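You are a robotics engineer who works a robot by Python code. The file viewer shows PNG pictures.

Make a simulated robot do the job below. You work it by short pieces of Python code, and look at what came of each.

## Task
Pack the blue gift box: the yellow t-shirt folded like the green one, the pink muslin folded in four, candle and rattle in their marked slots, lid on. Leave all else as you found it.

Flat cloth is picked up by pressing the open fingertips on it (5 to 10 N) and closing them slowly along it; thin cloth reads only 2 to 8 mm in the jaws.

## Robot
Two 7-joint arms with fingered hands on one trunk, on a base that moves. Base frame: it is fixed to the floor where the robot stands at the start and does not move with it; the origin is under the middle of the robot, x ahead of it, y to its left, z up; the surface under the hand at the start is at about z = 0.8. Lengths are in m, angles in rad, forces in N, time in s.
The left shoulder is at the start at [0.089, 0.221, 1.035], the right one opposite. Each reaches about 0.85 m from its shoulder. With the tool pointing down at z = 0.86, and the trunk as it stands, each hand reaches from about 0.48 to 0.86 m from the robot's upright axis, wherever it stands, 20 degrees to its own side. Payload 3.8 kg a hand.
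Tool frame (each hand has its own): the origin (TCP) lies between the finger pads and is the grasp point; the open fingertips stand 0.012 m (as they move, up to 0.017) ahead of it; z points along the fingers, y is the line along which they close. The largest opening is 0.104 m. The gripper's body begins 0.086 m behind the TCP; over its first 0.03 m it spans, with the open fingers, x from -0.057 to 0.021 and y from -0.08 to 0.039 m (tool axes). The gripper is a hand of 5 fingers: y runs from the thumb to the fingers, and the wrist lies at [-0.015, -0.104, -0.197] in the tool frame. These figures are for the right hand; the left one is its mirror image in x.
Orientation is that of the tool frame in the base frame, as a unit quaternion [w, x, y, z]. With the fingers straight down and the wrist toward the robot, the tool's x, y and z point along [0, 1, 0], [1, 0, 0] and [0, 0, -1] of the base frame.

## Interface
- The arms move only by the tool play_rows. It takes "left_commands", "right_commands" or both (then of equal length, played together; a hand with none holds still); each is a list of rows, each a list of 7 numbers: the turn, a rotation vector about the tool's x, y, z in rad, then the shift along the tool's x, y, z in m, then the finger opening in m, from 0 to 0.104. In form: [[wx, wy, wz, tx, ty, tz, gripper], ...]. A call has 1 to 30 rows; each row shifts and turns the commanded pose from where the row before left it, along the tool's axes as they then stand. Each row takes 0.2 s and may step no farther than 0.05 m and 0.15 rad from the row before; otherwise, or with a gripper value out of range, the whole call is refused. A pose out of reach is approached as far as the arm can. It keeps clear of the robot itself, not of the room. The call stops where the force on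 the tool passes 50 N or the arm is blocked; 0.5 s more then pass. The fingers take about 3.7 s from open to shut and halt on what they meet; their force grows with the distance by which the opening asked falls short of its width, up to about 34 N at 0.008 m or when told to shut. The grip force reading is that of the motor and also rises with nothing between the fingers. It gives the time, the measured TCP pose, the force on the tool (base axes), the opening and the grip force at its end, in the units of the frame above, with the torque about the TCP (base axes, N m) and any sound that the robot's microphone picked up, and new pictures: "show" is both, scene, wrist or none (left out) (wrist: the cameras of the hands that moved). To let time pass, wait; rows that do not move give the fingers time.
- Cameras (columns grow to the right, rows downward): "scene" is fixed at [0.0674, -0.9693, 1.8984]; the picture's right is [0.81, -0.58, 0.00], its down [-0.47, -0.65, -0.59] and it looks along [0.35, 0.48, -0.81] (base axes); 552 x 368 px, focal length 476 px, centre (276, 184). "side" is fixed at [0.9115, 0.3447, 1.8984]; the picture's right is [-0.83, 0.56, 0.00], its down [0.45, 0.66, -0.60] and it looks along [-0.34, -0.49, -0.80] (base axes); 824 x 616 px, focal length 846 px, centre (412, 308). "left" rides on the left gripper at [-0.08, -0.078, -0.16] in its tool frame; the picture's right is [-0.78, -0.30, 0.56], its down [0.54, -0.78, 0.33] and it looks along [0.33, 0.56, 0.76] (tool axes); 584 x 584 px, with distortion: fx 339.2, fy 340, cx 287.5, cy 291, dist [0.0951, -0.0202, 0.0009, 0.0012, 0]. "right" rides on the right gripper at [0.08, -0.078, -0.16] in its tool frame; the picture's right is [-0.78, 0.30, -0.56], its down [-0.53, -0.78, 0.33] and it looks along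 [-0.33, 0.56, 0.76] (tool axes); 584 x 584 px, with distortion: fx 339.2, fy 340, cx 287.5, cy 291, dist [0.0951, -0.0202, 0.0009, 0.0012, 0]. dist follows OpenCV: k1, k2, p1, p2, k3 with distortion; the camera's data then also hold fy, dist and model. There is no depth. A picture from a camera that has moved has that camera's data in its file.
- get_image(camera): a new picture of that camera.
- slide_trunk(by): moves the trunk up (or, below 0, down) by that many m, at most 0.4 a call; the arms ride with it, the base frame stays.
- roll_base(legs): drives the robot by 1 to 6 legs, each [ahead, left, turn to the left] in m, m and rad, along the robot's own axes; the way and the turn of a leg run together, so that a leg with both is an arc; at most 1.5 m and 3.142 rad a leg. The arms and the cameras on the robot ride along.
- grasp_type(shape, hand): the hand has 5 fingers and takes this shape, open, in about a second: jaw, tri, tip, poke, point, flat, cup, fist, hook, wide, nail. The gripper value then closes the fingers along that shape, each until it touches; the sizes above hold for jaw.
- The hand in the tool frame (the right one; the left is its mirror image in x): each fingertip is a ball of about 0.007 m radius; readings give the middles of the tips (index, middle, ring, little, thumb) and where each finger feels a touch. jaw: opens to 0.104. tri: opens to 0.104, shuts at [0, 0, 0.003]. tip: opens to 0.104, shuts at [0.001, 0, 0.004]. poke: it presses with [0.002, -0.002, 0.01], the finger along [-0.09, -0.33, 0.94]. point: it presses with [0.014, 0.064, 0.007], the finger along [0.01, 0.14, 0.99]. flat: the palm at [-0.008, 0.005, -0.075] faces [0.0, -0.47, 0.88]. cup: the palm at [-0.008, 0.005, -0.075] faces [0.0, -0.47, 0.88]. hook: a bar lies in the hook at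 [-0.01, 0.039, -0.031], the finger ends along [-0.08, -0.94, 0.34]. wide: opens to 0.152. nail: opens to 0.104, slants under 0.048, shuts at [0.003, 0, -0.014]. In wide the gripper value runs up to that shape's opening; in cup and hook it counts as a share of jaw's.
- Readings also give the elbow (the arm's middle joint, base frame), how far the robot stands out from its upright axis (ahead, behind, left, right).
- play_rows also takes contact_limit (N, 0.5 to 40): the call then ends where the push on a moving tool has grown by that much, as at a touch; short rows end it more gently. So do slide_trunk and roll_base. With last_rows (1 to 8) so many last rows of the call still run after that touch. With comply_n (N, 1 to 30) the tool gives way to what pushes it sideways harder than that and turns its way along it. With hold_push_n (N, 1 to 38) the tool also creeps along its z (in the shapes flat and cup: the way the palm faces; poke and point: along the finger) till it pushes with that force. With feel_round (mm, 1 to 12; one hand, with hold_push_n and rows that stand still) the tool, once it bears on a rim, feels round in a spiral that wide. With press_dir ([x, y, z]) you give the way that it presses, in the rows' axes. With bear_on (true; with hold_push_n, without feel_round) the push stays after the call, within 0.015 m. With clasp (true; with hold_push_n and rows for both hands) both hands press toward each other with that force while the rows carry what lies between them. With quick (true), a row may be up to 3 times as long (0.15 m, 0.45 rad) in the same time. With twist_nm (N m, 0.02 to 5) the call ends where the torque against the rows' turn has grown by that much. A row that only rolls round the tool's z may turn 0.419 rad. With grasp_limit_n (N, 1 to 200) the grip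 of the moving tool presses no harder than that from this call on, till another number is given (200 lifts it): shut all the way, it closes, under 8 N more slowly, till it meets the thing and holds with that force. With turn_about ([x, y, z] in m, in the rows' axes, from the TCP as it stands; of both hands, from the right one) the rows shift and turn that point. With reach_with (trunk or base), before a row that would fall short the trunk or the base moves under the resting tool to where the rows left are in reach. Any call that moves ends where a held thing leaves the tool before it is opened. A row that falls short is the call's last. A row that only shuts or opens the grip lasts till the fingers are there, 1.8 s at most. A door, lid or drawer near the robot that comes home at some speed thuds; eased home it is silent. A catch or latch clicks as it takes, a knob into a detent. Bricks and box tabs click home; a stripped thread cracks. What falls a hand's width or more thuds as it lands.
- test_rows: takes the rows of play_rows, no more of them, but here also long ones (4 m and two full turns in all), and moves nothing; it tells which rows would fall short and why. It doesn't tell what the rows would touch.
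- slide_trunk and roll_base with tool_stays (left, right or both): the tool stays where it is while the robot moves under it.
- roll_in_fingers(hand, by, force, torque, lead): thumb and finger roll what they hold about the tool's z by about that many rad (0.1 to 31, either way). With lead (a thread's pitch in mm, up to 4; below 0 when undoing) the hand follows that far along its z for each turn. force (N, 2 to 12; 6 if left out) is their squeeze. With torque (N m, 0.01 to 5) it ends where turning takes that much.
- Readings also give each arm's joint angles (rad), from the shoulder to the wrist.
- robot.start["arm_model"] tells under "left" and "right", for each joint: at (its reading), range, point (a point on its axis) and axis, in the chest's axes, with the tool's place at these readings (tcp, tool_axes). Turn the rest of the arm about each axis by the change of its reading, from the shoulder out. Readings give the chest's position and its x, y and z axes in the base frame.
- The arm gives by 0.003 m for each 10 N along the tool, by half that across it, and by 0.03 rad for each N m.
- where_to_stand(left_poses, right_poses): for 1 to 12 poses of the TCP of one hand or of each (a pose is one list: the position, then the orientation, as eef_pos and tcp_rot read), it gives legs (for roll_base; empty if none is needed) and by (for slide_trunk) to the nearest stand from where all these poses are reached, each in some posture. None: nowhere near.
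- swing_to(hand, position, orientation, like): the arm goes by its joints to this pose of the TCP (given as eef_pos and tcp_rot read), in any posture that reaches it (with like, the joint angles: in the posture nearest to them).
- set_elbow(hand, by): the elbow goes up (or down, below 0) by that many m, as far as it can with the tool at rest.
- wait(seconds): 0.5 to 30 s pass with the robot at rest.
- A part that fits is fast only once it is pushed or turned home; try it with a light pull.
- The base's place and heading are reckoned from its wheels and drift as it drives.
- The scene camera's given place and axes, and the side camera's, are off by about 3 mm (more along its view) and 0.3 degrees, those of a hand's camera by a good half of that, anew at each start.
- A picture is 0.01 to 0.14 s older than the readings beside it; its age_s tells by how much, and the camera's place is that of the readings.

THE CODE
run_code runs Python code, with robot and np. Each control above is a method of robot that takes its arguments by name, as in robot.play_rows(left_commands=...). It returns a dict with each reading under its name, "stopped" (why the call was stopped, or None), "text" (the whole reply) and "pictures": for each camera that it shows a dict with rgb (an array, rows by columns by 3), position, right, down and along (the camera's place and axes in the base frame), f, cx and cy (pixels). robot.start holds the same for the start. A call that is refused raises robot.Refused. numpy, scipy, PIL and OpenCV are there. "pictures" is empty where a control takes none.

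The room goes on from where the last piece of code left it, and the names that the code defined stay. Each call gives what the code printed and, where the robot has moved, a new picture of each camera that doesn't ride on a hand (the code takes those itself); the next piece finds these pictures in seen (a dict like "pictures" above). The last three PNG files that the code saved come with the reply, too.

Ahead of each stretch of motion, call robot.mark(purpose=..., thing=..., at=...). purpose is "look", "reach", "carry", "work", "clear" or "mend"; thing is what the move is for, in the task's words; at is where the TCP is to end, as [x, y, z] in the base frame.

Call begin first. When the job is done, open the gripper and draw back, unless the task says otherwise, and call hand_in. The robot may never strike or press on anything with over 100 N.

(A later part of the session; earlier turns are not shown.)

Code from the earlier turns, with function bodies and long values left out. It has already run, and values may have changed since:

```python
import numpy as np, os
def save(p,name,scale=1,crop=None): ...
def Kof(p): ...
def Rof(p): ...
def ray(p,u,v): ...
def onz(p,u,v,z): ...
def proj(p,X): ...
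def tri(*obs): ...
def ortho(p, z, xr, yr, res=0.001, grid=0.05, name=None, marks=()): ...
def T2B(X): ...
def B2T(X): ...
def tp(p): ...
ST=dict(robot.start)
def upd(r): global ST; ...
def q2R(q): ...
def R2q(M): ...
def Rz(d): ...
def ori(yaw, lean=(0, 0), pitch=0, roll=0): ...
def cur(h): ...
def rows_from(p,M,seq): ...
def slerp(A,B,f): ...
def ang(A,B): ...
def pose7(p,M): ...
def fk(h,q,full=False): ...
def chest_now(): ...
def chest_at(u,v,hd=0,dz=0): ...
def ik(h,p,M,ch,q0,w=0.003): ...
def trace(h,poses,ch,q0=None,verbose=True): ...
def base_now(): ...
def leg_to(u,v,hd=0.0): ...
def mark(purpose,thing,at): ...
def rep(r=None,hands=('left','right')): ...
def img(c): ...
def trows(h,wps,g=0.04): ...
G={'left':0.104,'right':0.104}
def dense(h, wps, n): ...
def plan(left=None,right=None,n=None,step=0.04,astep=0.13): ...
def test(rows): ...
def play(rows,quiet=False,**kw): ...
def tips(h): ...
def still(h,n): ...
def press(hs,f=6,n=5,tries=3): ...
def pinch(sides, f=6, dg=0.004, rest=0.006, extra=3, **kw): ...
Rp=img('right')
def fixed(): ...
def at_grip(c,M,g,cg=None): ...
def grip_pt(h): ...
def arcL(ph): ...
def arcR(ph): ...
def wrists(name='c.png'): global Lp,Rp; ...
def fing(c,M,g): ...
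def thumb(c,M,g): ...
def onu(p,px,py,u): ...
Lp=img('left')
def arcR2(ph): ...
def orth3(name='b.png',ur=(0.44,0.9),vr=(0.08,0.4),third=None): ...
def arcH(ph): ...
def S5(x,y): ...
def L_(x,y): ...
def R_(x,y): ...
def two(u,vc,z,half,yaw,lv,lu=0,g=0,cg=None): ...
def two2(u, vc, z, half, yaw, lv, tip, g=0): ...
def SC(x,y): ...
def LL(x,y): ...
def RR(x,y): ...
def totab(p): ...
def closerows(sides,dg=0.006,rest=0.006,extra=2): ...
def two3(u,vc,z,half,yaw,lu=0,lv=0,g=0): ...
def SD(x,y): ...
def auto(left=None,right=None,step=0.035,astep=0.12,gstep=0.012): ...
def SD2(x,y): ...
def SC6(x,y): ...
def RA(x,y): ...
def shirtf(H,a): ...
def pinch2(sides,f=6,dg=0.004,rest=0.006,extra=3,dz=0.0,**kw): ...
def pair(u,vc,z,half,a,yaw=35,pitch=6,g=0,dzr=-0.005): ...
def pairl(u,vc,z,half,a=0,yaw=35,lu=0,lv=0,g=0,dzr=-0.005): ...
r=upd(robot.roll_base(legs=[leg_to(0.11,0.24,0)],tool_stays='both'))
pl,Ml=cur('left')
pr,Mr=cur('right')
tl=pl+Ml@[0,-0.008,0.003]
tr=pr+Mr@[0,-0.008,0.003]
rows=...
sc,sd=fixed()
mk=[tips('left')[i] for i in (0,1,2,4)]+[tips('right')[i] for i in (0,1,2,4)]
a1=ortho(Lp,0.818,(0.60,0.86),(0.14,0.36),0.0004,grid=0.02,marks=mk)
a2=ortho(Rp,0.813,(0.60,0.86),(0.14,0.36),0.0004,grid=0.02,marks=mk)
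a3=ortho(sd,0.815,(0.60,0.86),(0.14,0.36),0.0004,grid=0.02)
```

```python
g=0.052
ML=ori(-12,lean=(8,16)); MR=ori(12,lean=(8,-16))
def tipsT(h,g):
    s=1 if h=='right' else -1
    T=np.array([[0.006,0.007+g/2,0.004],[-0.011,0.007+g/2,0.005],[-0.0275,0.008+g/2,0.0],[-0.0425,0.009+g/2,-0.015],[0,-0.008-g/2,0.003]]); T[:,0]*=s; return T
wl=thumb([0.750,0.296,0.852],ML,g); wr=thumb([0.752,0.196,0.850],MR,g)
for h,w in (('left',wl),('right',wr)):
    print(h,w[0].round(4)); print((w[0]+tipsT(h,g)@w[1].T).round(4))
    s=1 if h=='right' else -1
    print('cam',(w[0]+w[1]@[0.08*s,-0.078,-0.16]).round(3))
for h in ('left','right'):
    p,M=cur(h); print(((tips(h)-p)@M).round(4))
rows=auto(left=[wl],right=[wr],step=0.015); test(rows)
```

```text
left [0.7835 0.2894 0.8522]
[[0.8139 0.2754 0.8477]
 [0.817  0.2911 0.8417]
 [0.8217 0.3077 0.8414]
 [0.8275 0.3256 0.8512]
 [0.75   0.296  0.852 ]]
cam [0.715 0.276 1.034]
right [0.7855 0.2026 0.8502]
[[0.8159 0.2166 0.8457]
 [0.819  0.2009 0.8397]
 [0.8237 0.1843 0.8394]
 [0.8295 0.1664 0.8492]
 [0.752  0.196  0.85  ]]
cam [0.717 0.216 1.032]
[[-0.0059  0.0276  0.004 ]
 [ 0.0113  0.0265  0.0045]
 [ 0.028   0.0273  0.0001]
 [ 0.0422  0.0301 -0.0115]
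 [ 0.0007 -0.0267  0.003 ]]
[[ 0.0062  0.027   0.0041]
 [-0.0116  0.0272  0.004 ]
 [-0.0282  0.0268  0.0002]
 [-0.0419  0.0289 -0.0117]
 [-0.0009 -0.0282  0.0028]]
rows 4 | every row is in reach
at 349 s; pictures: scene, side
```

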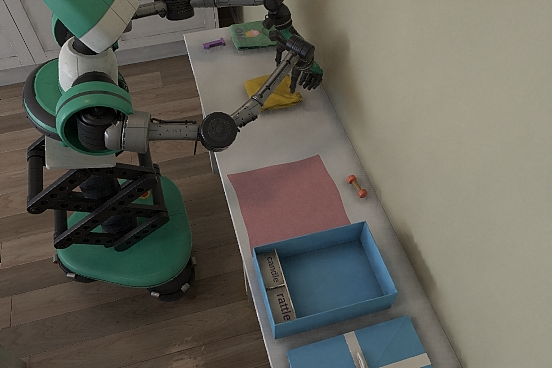

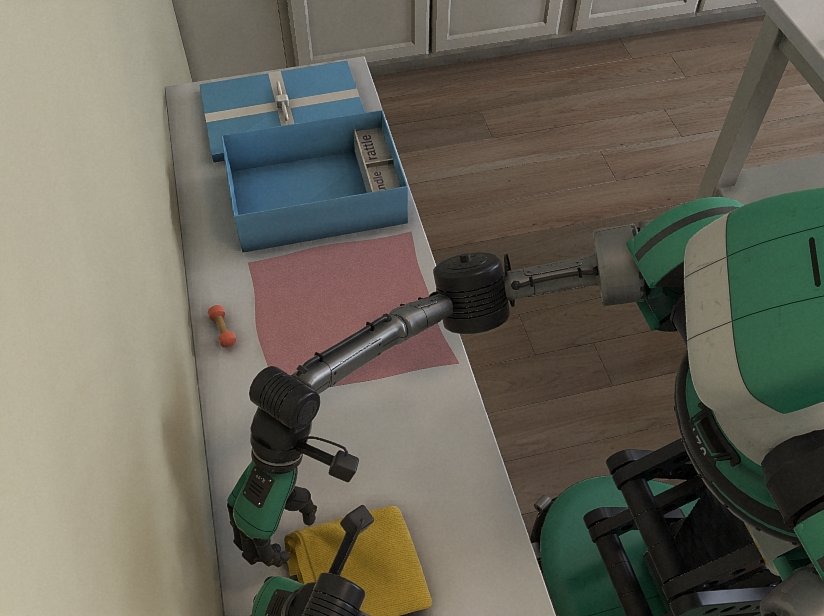

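```python
ML=ori(-12,lean=(12,16)); MR=ori(12,lean=(12,-16))
mark('reach','yellow t-shirt (open end)',[0.783,0.245,0.825])
rows=auto(left=[thumb([0.750,0.297,0.857],ML,g),thumb([0.750,0.296,0.833],ML,g)],right=[thumb([0.752,0.195,0.853],MR,g),thumb([0.752,0.196,0.828],MR,g)],step=0.012,astep=0.09)
if test(rows):
    play(rows)
    press(['left','right'],7,5)
for h in ('left','right'): print(np.round(tips(h),4))
print([ (k_,v_) for k_,v_ in ST.items() if 'touch' in k_])
wrists()
sc,sd=fixed(); save(sc,'b.png',12,(240,60,330,125))
```

```text
rows 8 | every row is in reach
left p [0.7841 0.2895 0.8311] z [-0.21 -0.27 -0.94] y [ 0.96 -0.23 -0.14] F [-0.1 -0.1 -0.3] open 0.0508 gf 0.0 q [ 1.58  0.47 -1.16  1.26  1.25 -1.18  0.6 ] elb [0.46 0.57 0.98]
right p [0.7853 0.203  0.8262] z [-0.21  0.27 -0.94] y [ 0.96  0.23 -0.15] F [0.5 0.4 0.6] open 0.0505 gf 0.0 q [ 1.43  0.36 -0.89  1.24  1.03 -1.31  0.55] elb [ 0.46 -0.06  0.94]
  > t: 351.2
  > left joints allow a turn about the tool's z of: [1.047, -1.396]
  > right joints allow a turn about the tool's z of: [1.396, -1.047]
left p [0.7821 0.2873 0.8255] z [-0.2  -0.27 -0.94] y [ 0.96 -0.23 -0.14] F [0.1 1.6 6.7] open 0.0513 gf 0.1 q [ 1.57  0.48 -1.17  1.28  1.23 -1.17  0.61] elb [0.46 0.57 0.97]
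right p [0.7821 0.2076 0.8155] z [-0.2   0.27 -0.94] y [ 0.96  0.23 -0.13] F [ 0.1 -0.8  7. ] open 0.0513 gf 0.0 q [ 1.4   0.36 -0.9   1.26  1.01 -1.28  0.56] elb [ 0.46 -0.06  0.93]
[[0.812  0.2726 0.8192]
 [0.8148 0.2883 0.8136]
 [0.8191 0.305  0.8123]
 [0.8264 0.3232 0.8195]
 [0.7489 0.2937 0.8269]]
[[0.8114 0.2222 0.8089]
 [0.8151 0.2061 0.8043]
 [0.8192 0.1887 0.8026]
 [0.8258 0.1726 0.8082]
 [0.7486 0.2005 0.8172]]
[('left_touch', [None, None, [0.0309, 0.033, 0.0073], None, None]), ('right_touch', [None, None, [-0.031, 0.0333, 0.0075], None, None])]
at 354 s; pictures: scene, side, c.png, b.png
```

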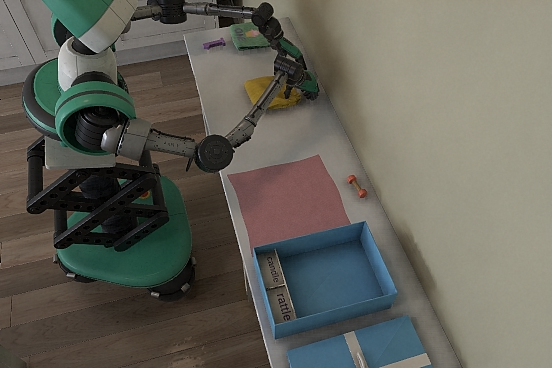

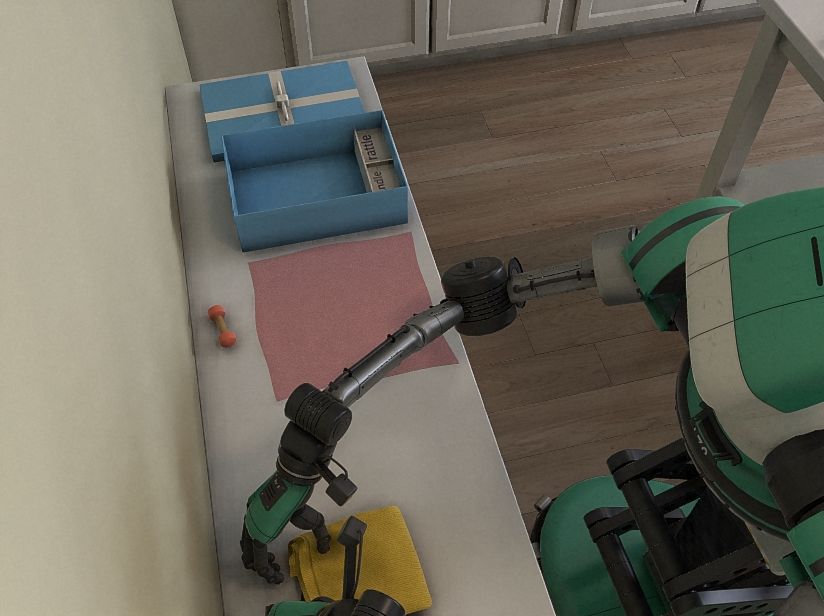

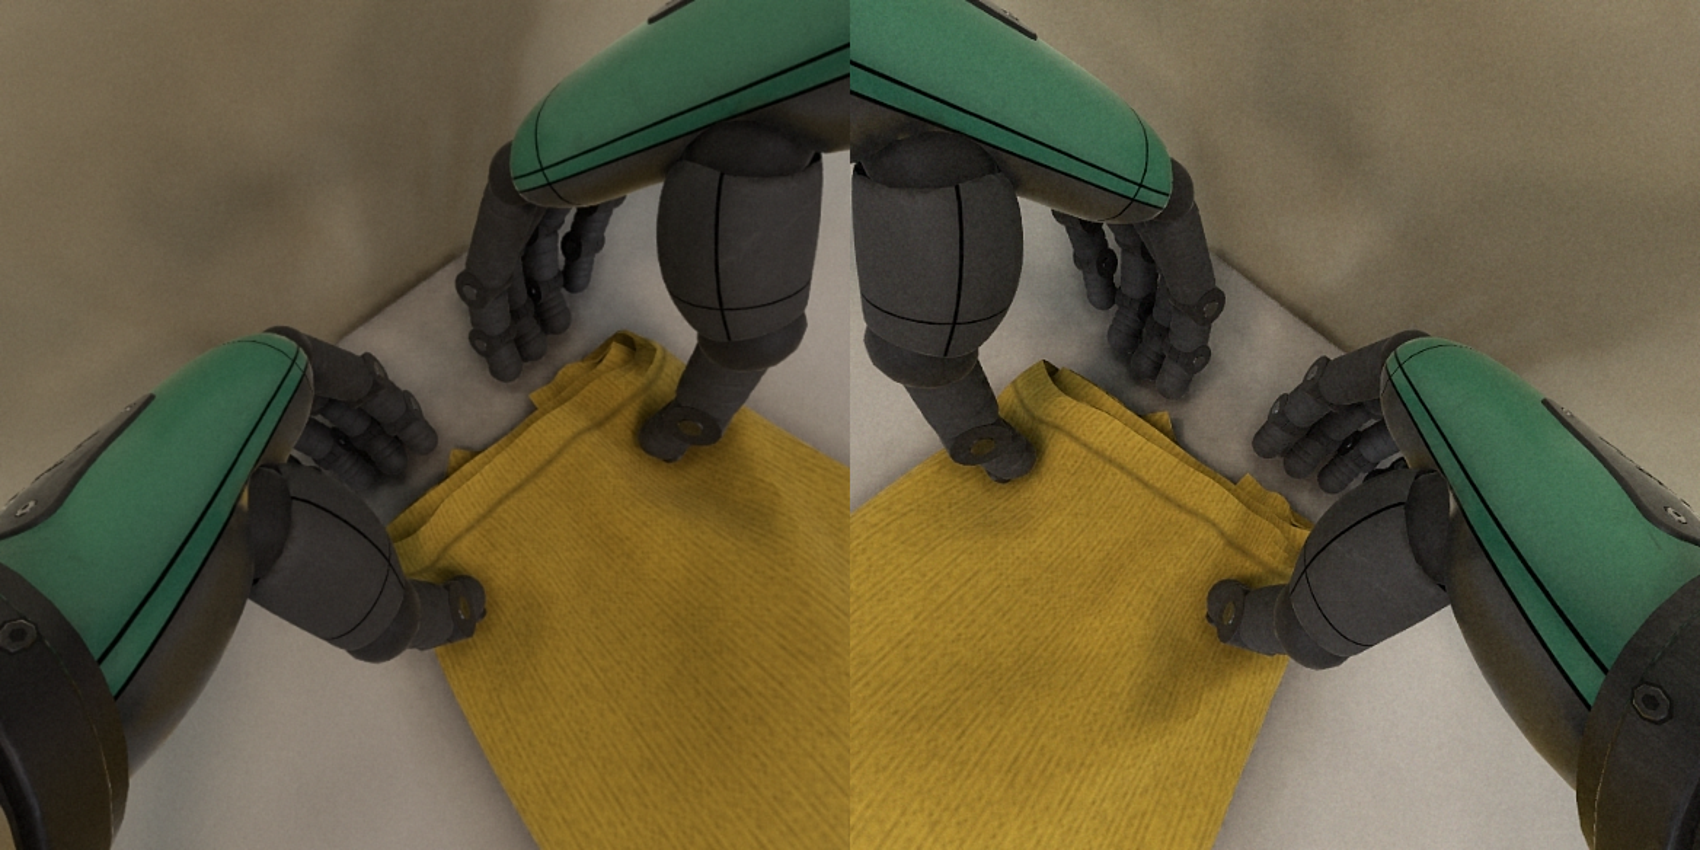

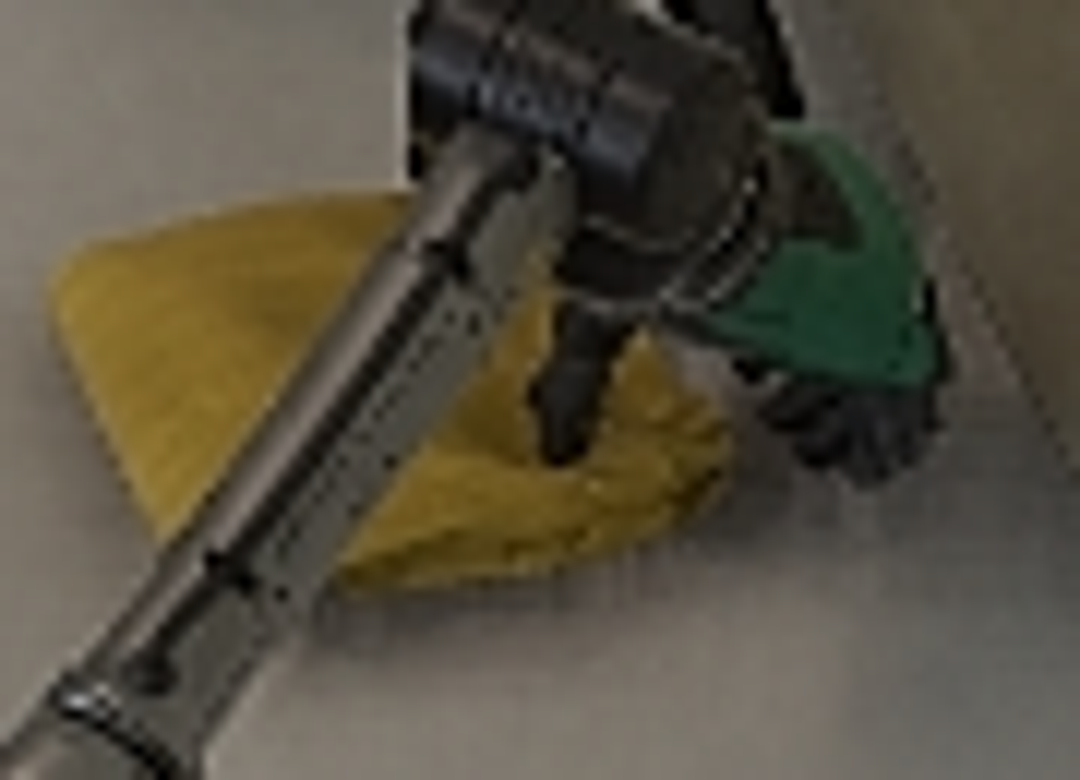

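```python
def partclose(sides,g1,dz,dg=0.004,f=7,extra=1,**kw):
    n=int(np.ceil(max(G[h]-g1 for h in sides)/dg)); rows={}
    for h,sg in sides.items():
        g0=G[h]; gs=np.linspace(g0,g1,n+1)[1:]; d=(g0-g1)/n
        rows[h+'_commands']=[[0,0,0,0,sg*d/2,dz/n,float(x)] for x in gs]+[[0,0,0,0,0,0,float(g1)]]*extra
    return play(rows,hold_push_n=f,**kw)
mark('work','yellow t-shirt (pinch open end)',[0.762,0.245,0.82])
partclose({'left':-1.0,'right':-1.0},0.024,0.004)
for h in ('left','right'): print(np.round(tips(h),4))
print([ (k_,v_) for k_,v_ in ST.items() if 'touch' in k_])
wrists()
sc,sd=fixed(); save(sc,'b.png',12,(240,60,330,125))
```

```text
left p [0.7672 0.288  0.8226] z [-0.2  -0.27 -0.94] y [ 0.96 -0.23 -0.14] F [0.5 0.9 7.1] open 0.0252 gf 0.1 q [ 1.55  0.52 -1.16  1.36  1.22 -1.18  0.65] elb [0.45 0.58 0.97]
right p [0.7675 0.2065 0.8124] z [-0.2   0.27 -0.94] y [ 0.96  0.23 -0.14] F [1.5 1.3 5.4] open 0.018 gf 1.8 q [ 1.37  0.4  -0.9   1.34  1.01 -1.3   0.6 ] elb [ 0.45 -0.07  0.92]
  > t: 356.4
  > left_touch: [-, -, [0.0311, 0.0173, 0.0069], -, -]
  > right_touch: [-, -, [-0.0314, 0.0083, 0.0071], -, -]
  > left joints allow a turn about the tool's z of: [1.222, -1.571]
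  > right joints allow a turn about the tool's z of: [1.571, -1.222]
[[0.7841 0.277  0.8179]
 [0.7868 0.2936 0.8123]
 [0.7903 0.3097 0.8125]
 [0.7968 0.3257 0.8188]
 [0.7444 0.2932 0.8224]]
[[0.7791 0.2161 0.8096]
 [0.7844 0.2009 0.804 ]
 [0.7818 0.1835 0.8028]
 [0.7918 0.1663 0.8085]
 [0.7558 0.205  0.8121]]
[('left_touch', [None, None, [0.0311, 0.0173, 0.0069], None, None]), ('right_touch', [None, None, [-0.0314, 0.0083, 0.0071], None, None])]
at 357 s; pictures: scene, side, c.png, b.png
```

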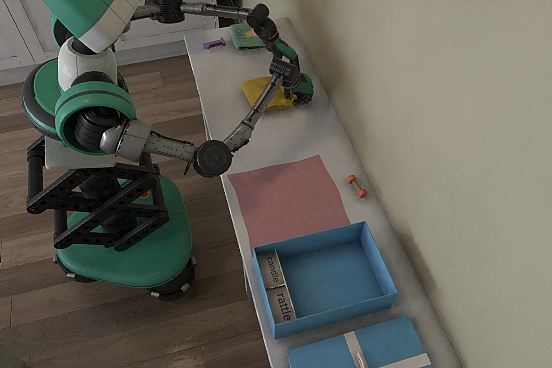

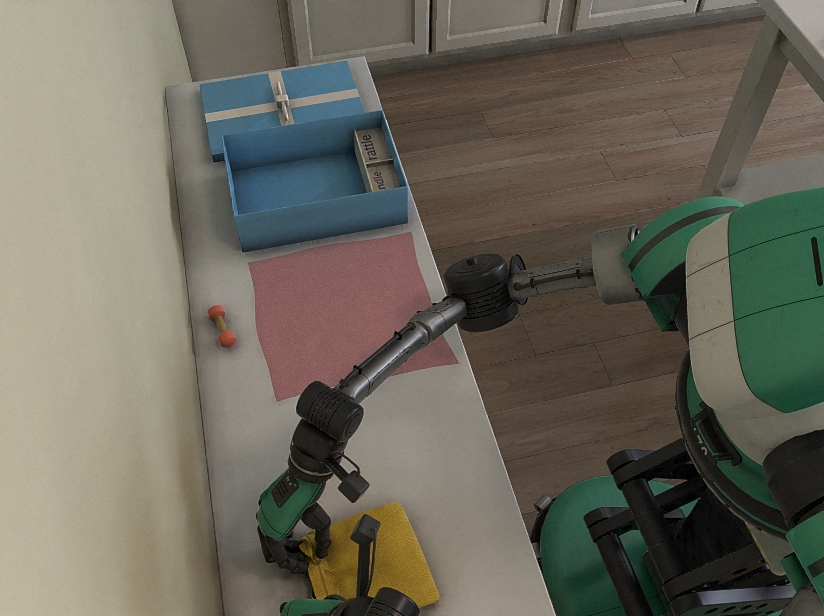

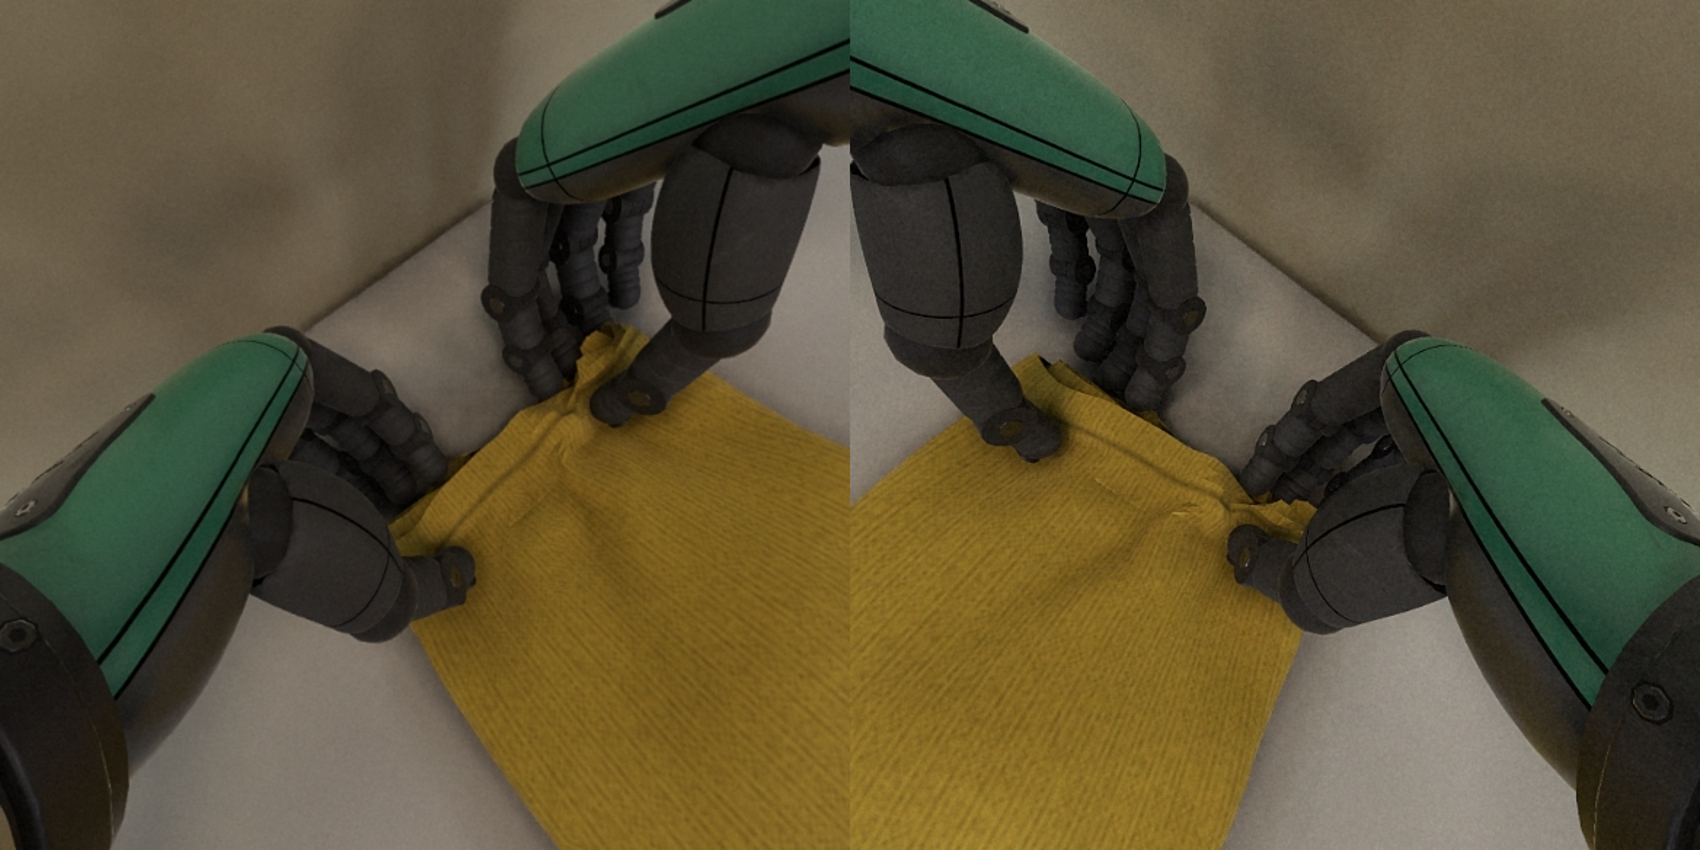

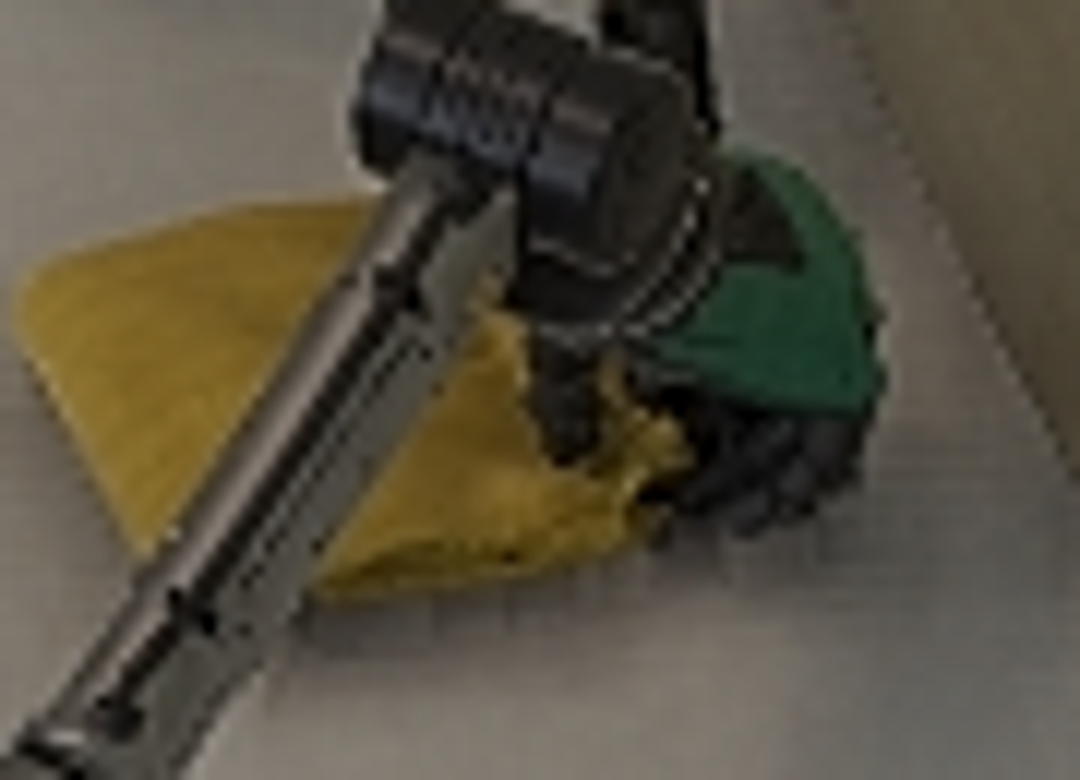

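```python
pinch2({'left':-0.9,'right':-0.6},f=7,dz=0.0025,rest=0.008,grasp_limit_n=20,extra=4)
for h in ('left','right'): print(np.round(tips(h),4))
print([ (k_,v_) for k_,v_ in ST.items() if 'touch' in k_])
wrists()
sc,sd=fixed(); save(sc,'b.png',12,(240,60,330,125)); save(sd,'a.png',5,(240,480,450,616))
```

```text
left p [0.7596 0.2887 0.8202] z [-0.2  -0.27 -0.94] y [ 0.96 -0.23 -0.14] F [ 2.4 -0.2  6.8] open 0.0075 gf 20.0 q [ 1.53  0.54 -1.16  1.4   1.21 -1.18  0.67] elb [0.45 0.59 0.96]
right p [0.7627 0.2059 0.8107] z [-0.2   0.27 -0.94] y [ 0.96  0.23 -0.14] F [1.9 0.1 7.2] open 0.0058 gf 19.8 q [ 1.36  0.41 -0.9   1.37  1.   -1.3   0.61] elb [ 0.45 -0.08  0.92]
  > t: 359.7
  > left_mean force: [2.12, -0.96, 6.54]
  > left_touch: [-, -, [0.0311, 0.0017, 0.0071], -, -]
  > right_mean force: [1.86, -0.14, 6.96]
  > right_touch: [-, -, [-0.0315, 0.0015, 0.0073], -, -]
  > left joints allow a turn about the tool's z of: [1.396, -1.571]
  > right joints allow a turn about the tool's z of: [1.571, -1.222]
[[0.7704 0.2776 0.817 ]
 [0.7692 0.2959 0.8122]
 [0.7701 0.3131 0.8123]
 [0.7777 0.3302 0.8176]
 [0.7564 0.2868 0.8218]]
[[0.7701 0.215  0.808 ]
 [0.7727 0.1985 0.8032]
 [0.771  0.1812 0.8034]
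 [0.7794 0.1633 0.8076]
 [0.7591 0.2067 0.8115]]
[('left_touch', [None, None, [0.0311, 0.0017, 0.0071], None, None]), ('right_touch', [None, None, [-0.0315, 0.0015, 0.0073], None, None])]
at 361 s; pictures: scene, side, c.png, b.png, a.png
```

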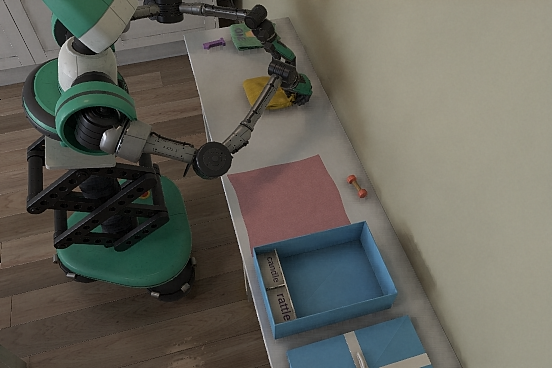

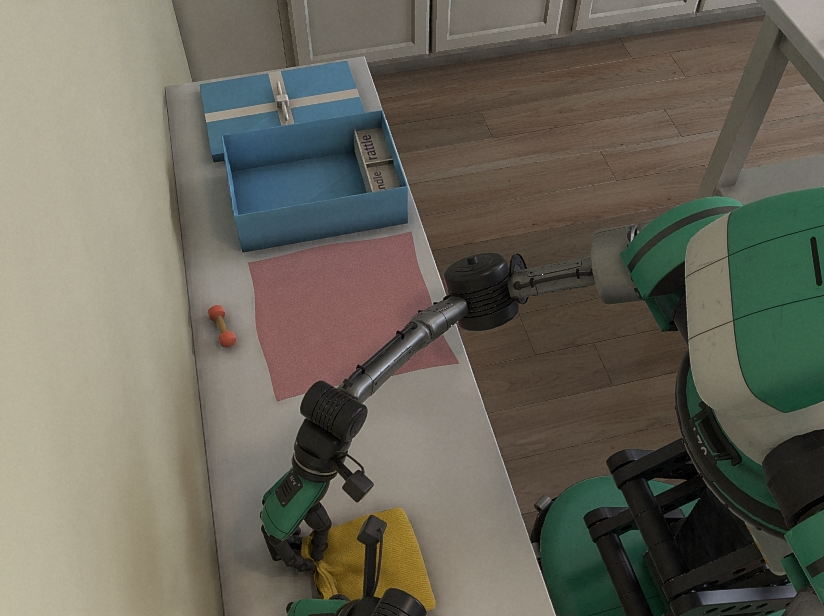

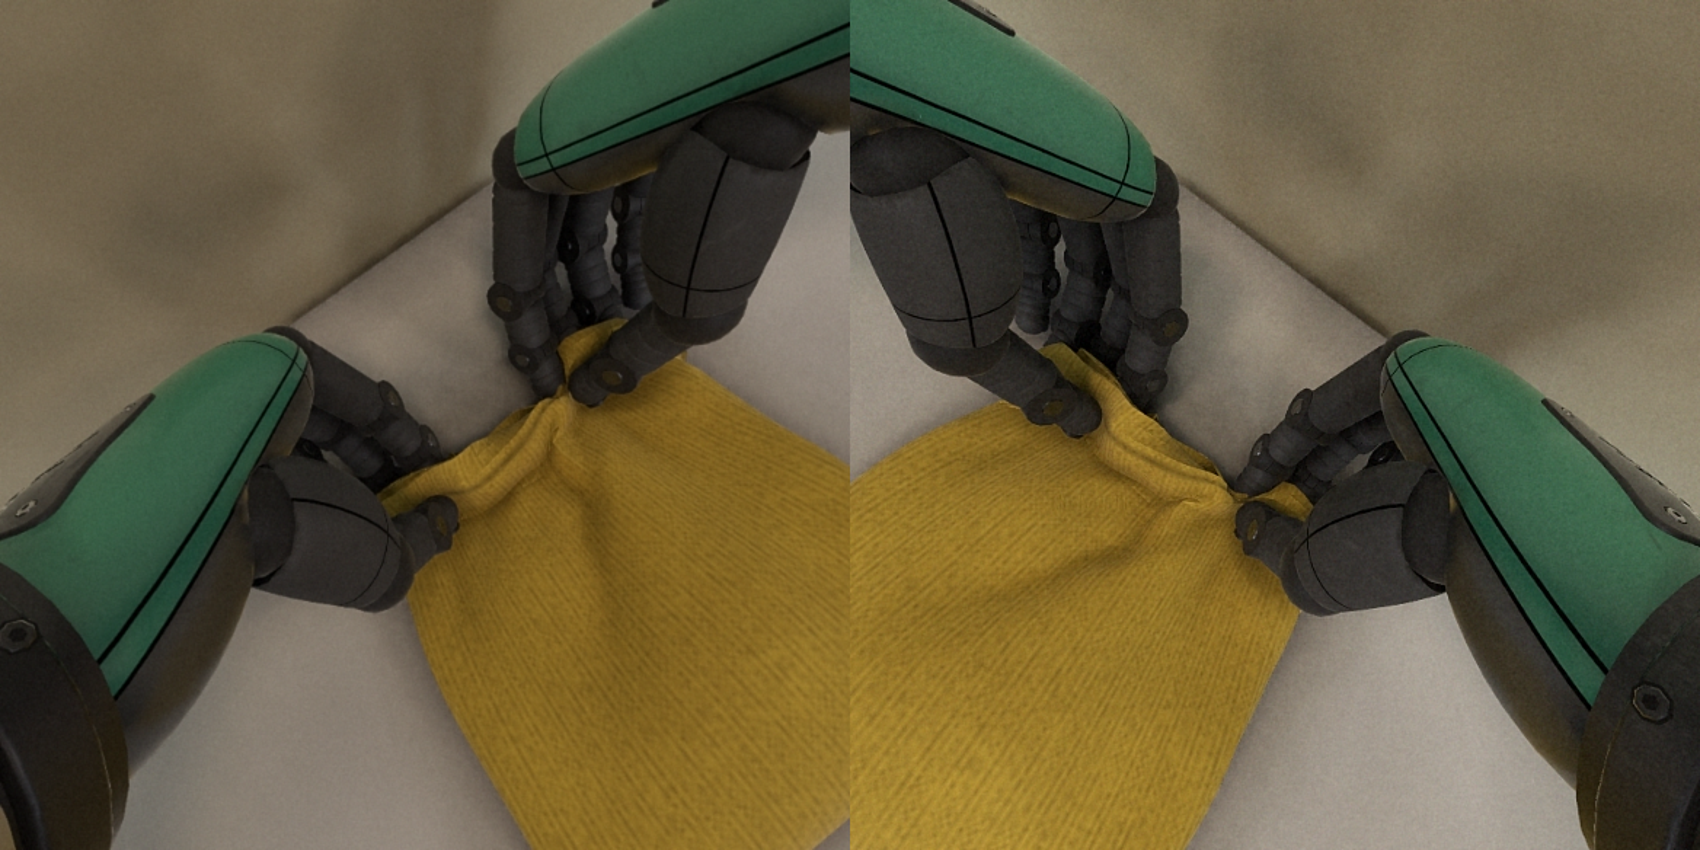

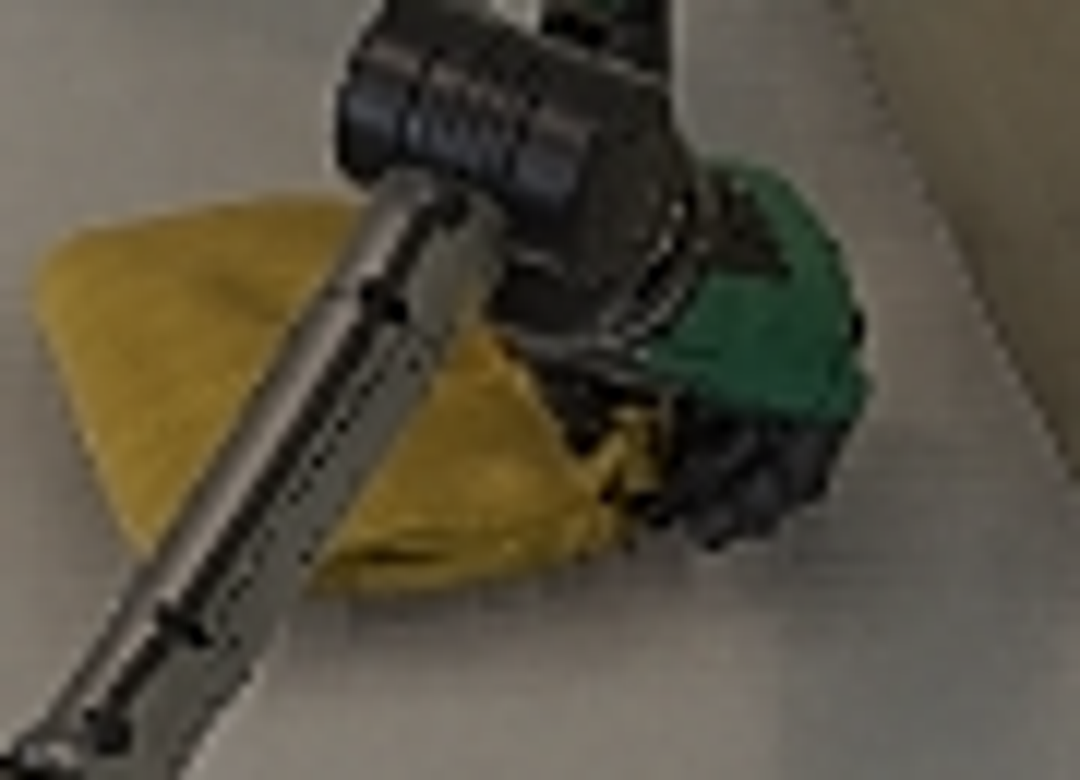

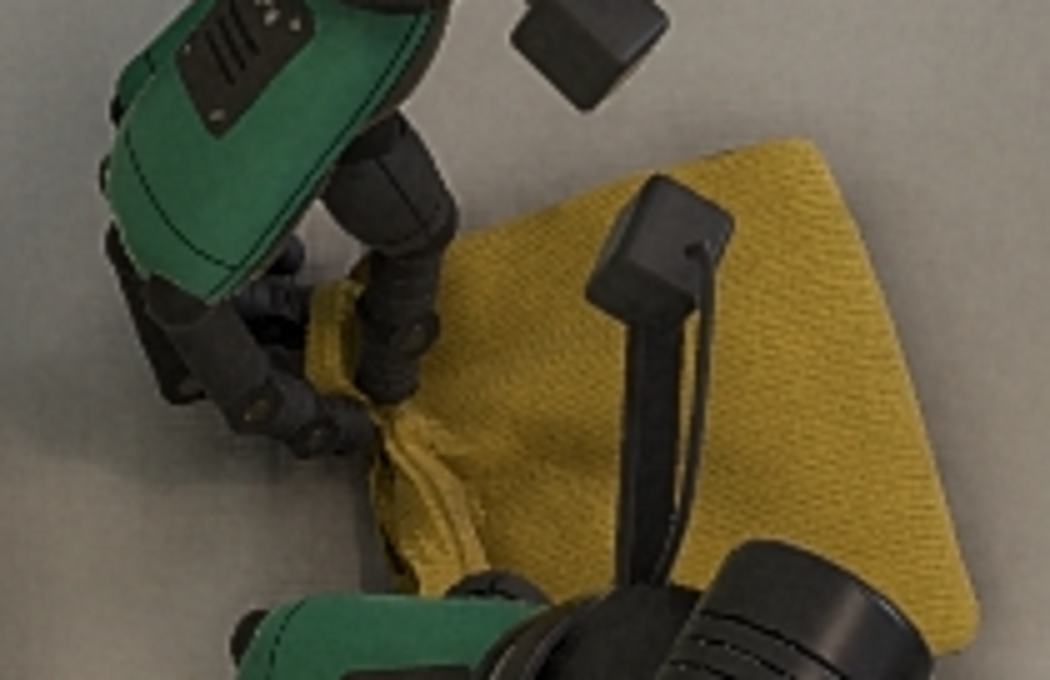

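```python
pl,Ml=cur('left'); pr,Mr=cur('right')
mark('carry','yellow t-shirt',[0.755,0.247,0.86])
rows=auto(left=[(pl+[-0.001,0.001,0.02],Ml,0),(pl+[-0.006,0.003,0.042],Ml,0)],right=[(pr+[-0.001,-0.001,0.022],Mr,0),(pr+[-0.006,-0.003,0.046],Mr,0)],step=0.008)
play(rows)
wrists()
sc,sd=fixed(); save(sc,'b.png',12,(240,50,330,125)); save(sd,'a.png',5,(240,480,450,616))
```

```text
left p [0.7536 0.2921 0.8581] z [-0.21 -0.27 -0.94] y [ 0.96 -0.23 -0.15] F [-0.1 -0.3 -0.9] open 0.0041 gf 8.9 q [ 1.58  0.55 -1.12  1.44  1.24 -1.25  0.69] elb [0.45 0.59 0.98]
right p [0.7558 0.2031 0.8527] z [-0.21  0.28 -0.94] y [ 0.96  0.23 -0.14] F [-0.2  0.8  0.6] open 0.0038 gf 9.2 q [ 1.41  0.42 -0.86  1.42  1.03 -1.39  0.64] elb [ 0.46 -0.08  0.93]
  > t: 362.1
  > left joints allow a turn about the tool's z of: [1.396, -1.745]
  > right joints allow a turn about the tool's z of: [1.571, -1.396]
at 363 s; pictures: scene, side, c.png, b.png, a.png
```

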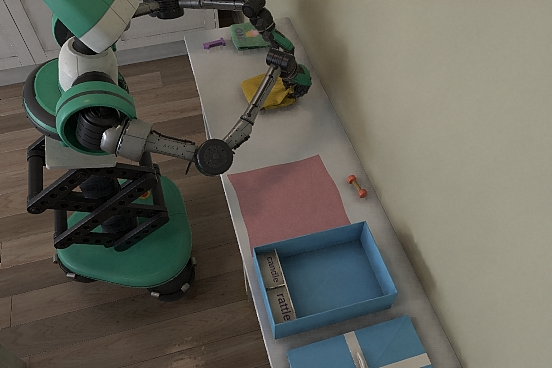

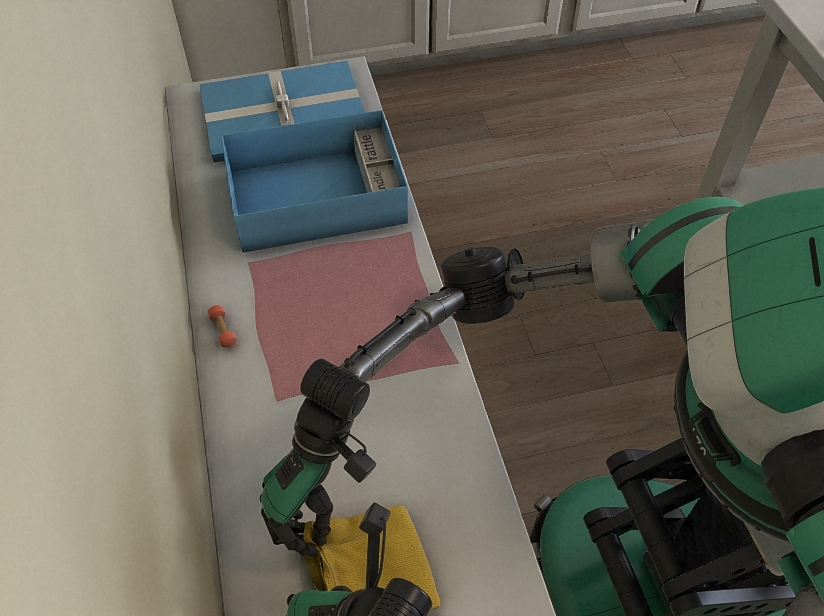

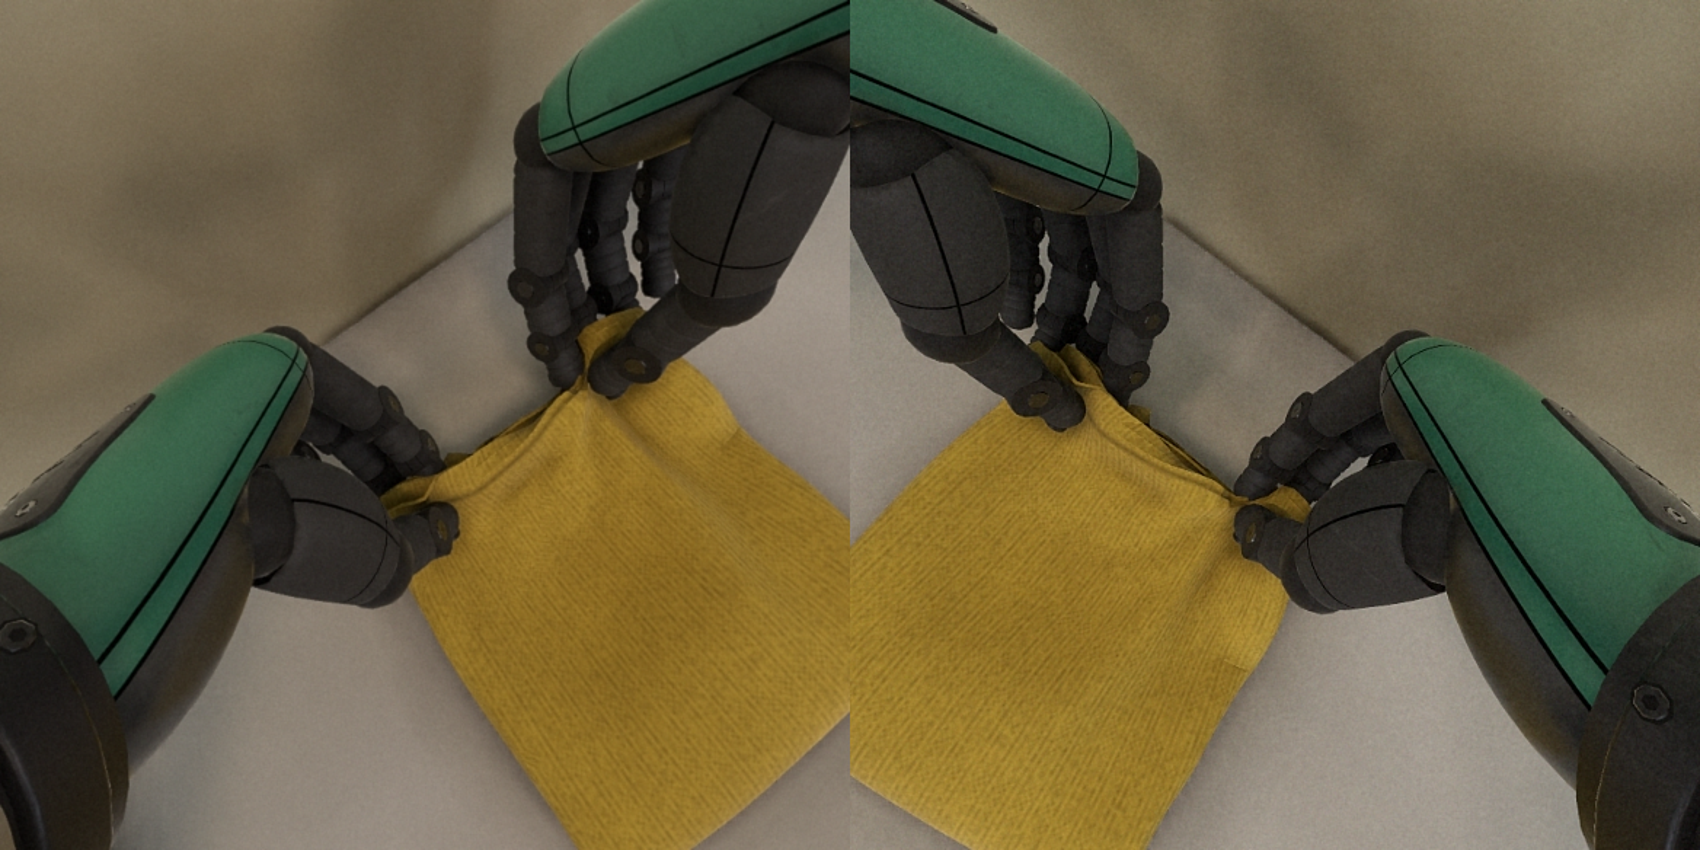

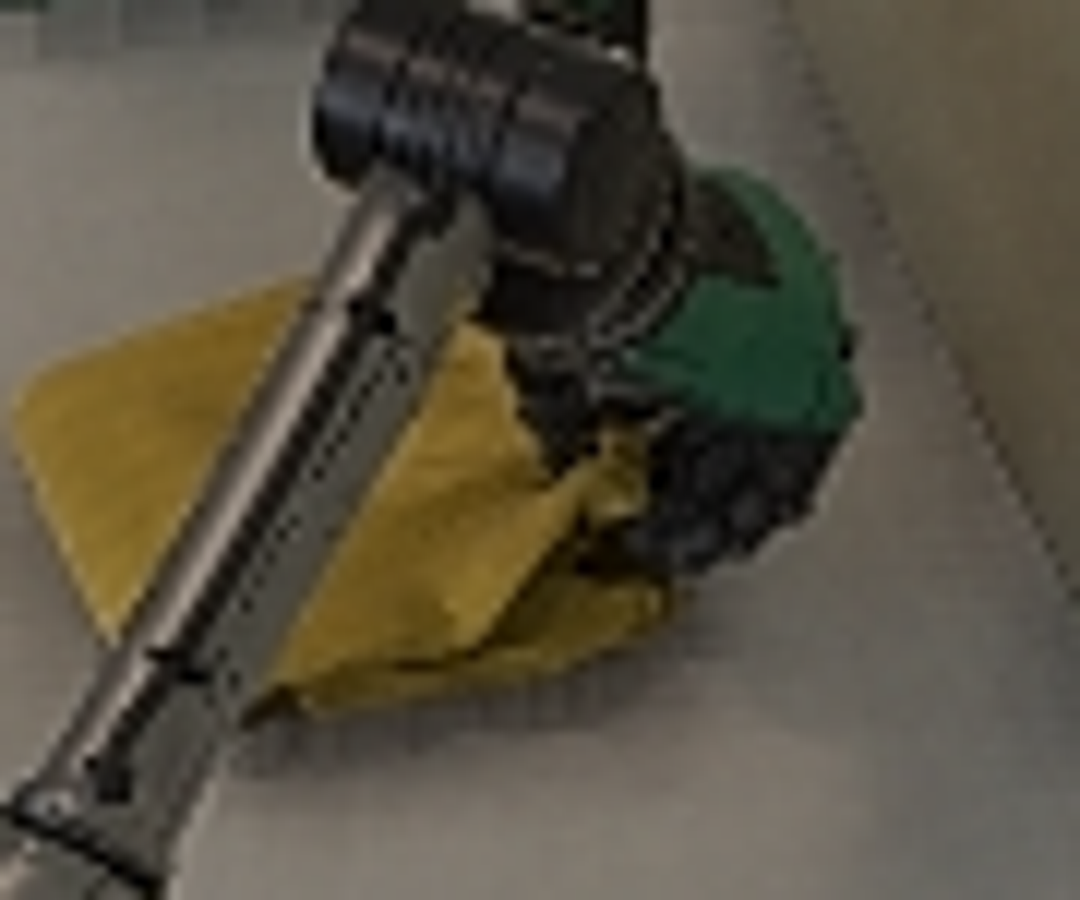

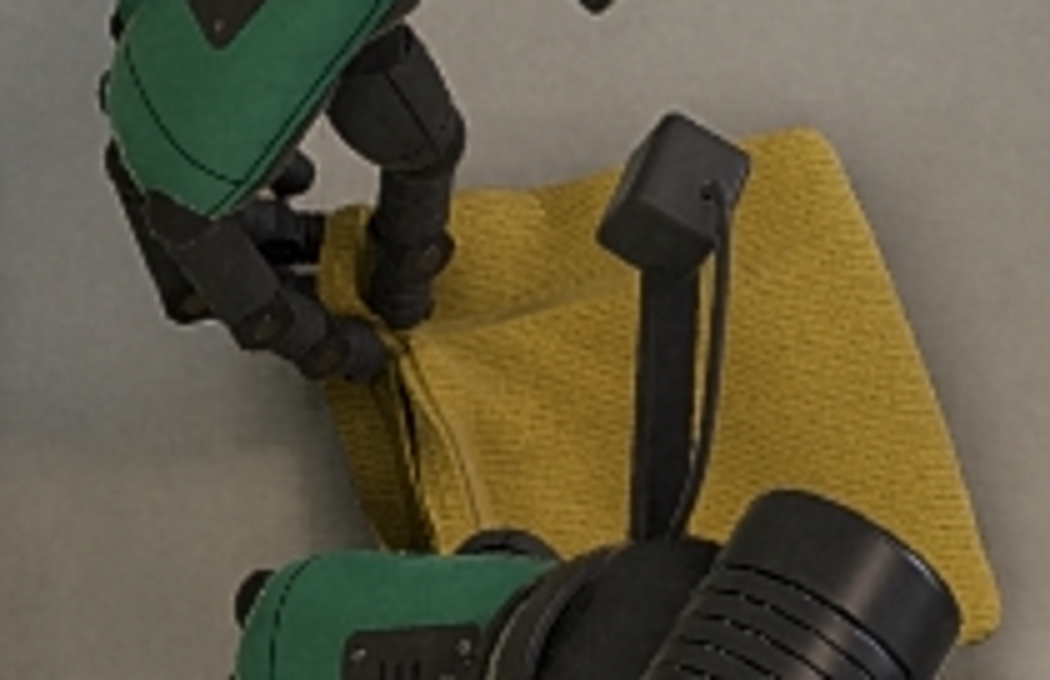

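```python
print('R shoulder',onz(sc,240+678/12,50+592/12,0.806).round(4))
pl,Ml=cur('left'); pr,Mr=cur('right')
tl=pl+Ml@[0,-0.008,0.003]; tr=pr+Mr@[0,-0.008,0.003]
g=0.074
ML=ori(-10,lean=(7,17)); MR=ori(10,lean=(7,-17))
mark('mend','yellow t-shirt (deeper pinch)',[0.765,0.245,0.845])
rows=auto(left=[thumb(tl+[0.001,0,-0.02],Ml,0.0),thumb(tl+[0.002,0,-0.02],Ml,0.036),thumb([0.738,0.295,0.853],ori(-11,lean=(9,16)),0.06),thumb([0.720,0.296,0.848],ML,g)],
          right=[thumb(tr+[0.001,0,-0.02],Mr,0.0),thumb(tr+[0.002,0,-0.02],Mr,0.036),thumb([0.740,0.200,0.848],ori(11,lean=(9,-16)),0.06),thumb([0.722,0.198,0.843],MR,g)],step=0.012,gstep=0.007)
if test(rows): play(rows)
wrists()
sc,sd=fixed(); save(sc,'b.png',12,(240,50,330,125))
mk=[tips('left')[i] for i in (0,1,2,4)]+[tips('right')[i] for i in (0,1,2,4)]
a1=ortho(Lp,0.815,(0.60,0.86),(0.14,0.36),0.0004,grid=0.02,marks=mk)
a2=ortho(Rp,0.810,(0.60,0.86),(0.14,0.36),0.0004,grid=0.02,marks=mk)
a3=ortho(sd,0.812,(0.60,0.86),(0.14,0.36),0.0004,grid=0.02)
save(np.hstack([a1,a2,a3]),'a.png')
```

```text
R shoulder [0.7722 0.2019 0.806 ]
rows 13 | every row is in reach
left p [0.7645 0.2884 0.8471] z [-0.12 -0.29 -0.95] y [ 0.98 -0.19 -0.07] F [-0.1  0.1 -0.4] open 0.0731 gf 0.0 q [ 1.56  0.57 -1.15  1.48  1.16 -1.16  0.76] elb [0.45 0.6  0.97]
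right p [0.7675 0.2044 0.8419] z [-0.12  0.29 -0.95] y [ 0.98  0.18 -0.07] F [-0.5  0.4  0.8] open 0.0734 gf 0.2 q [ 1.36  0.43 -0.87  1.46  0.94 -1.31  0.69] elb [ 0.45 -0.08  0.92]
  > t: 366.6
  > left joints allow a turn about the tool's z of: [1.396, -1.745]
  > right joints allow a turn about the tool's z of: [1.571, -1.396]
at 367 s; pictures: scene, side, c.png, b.png, a.png
```

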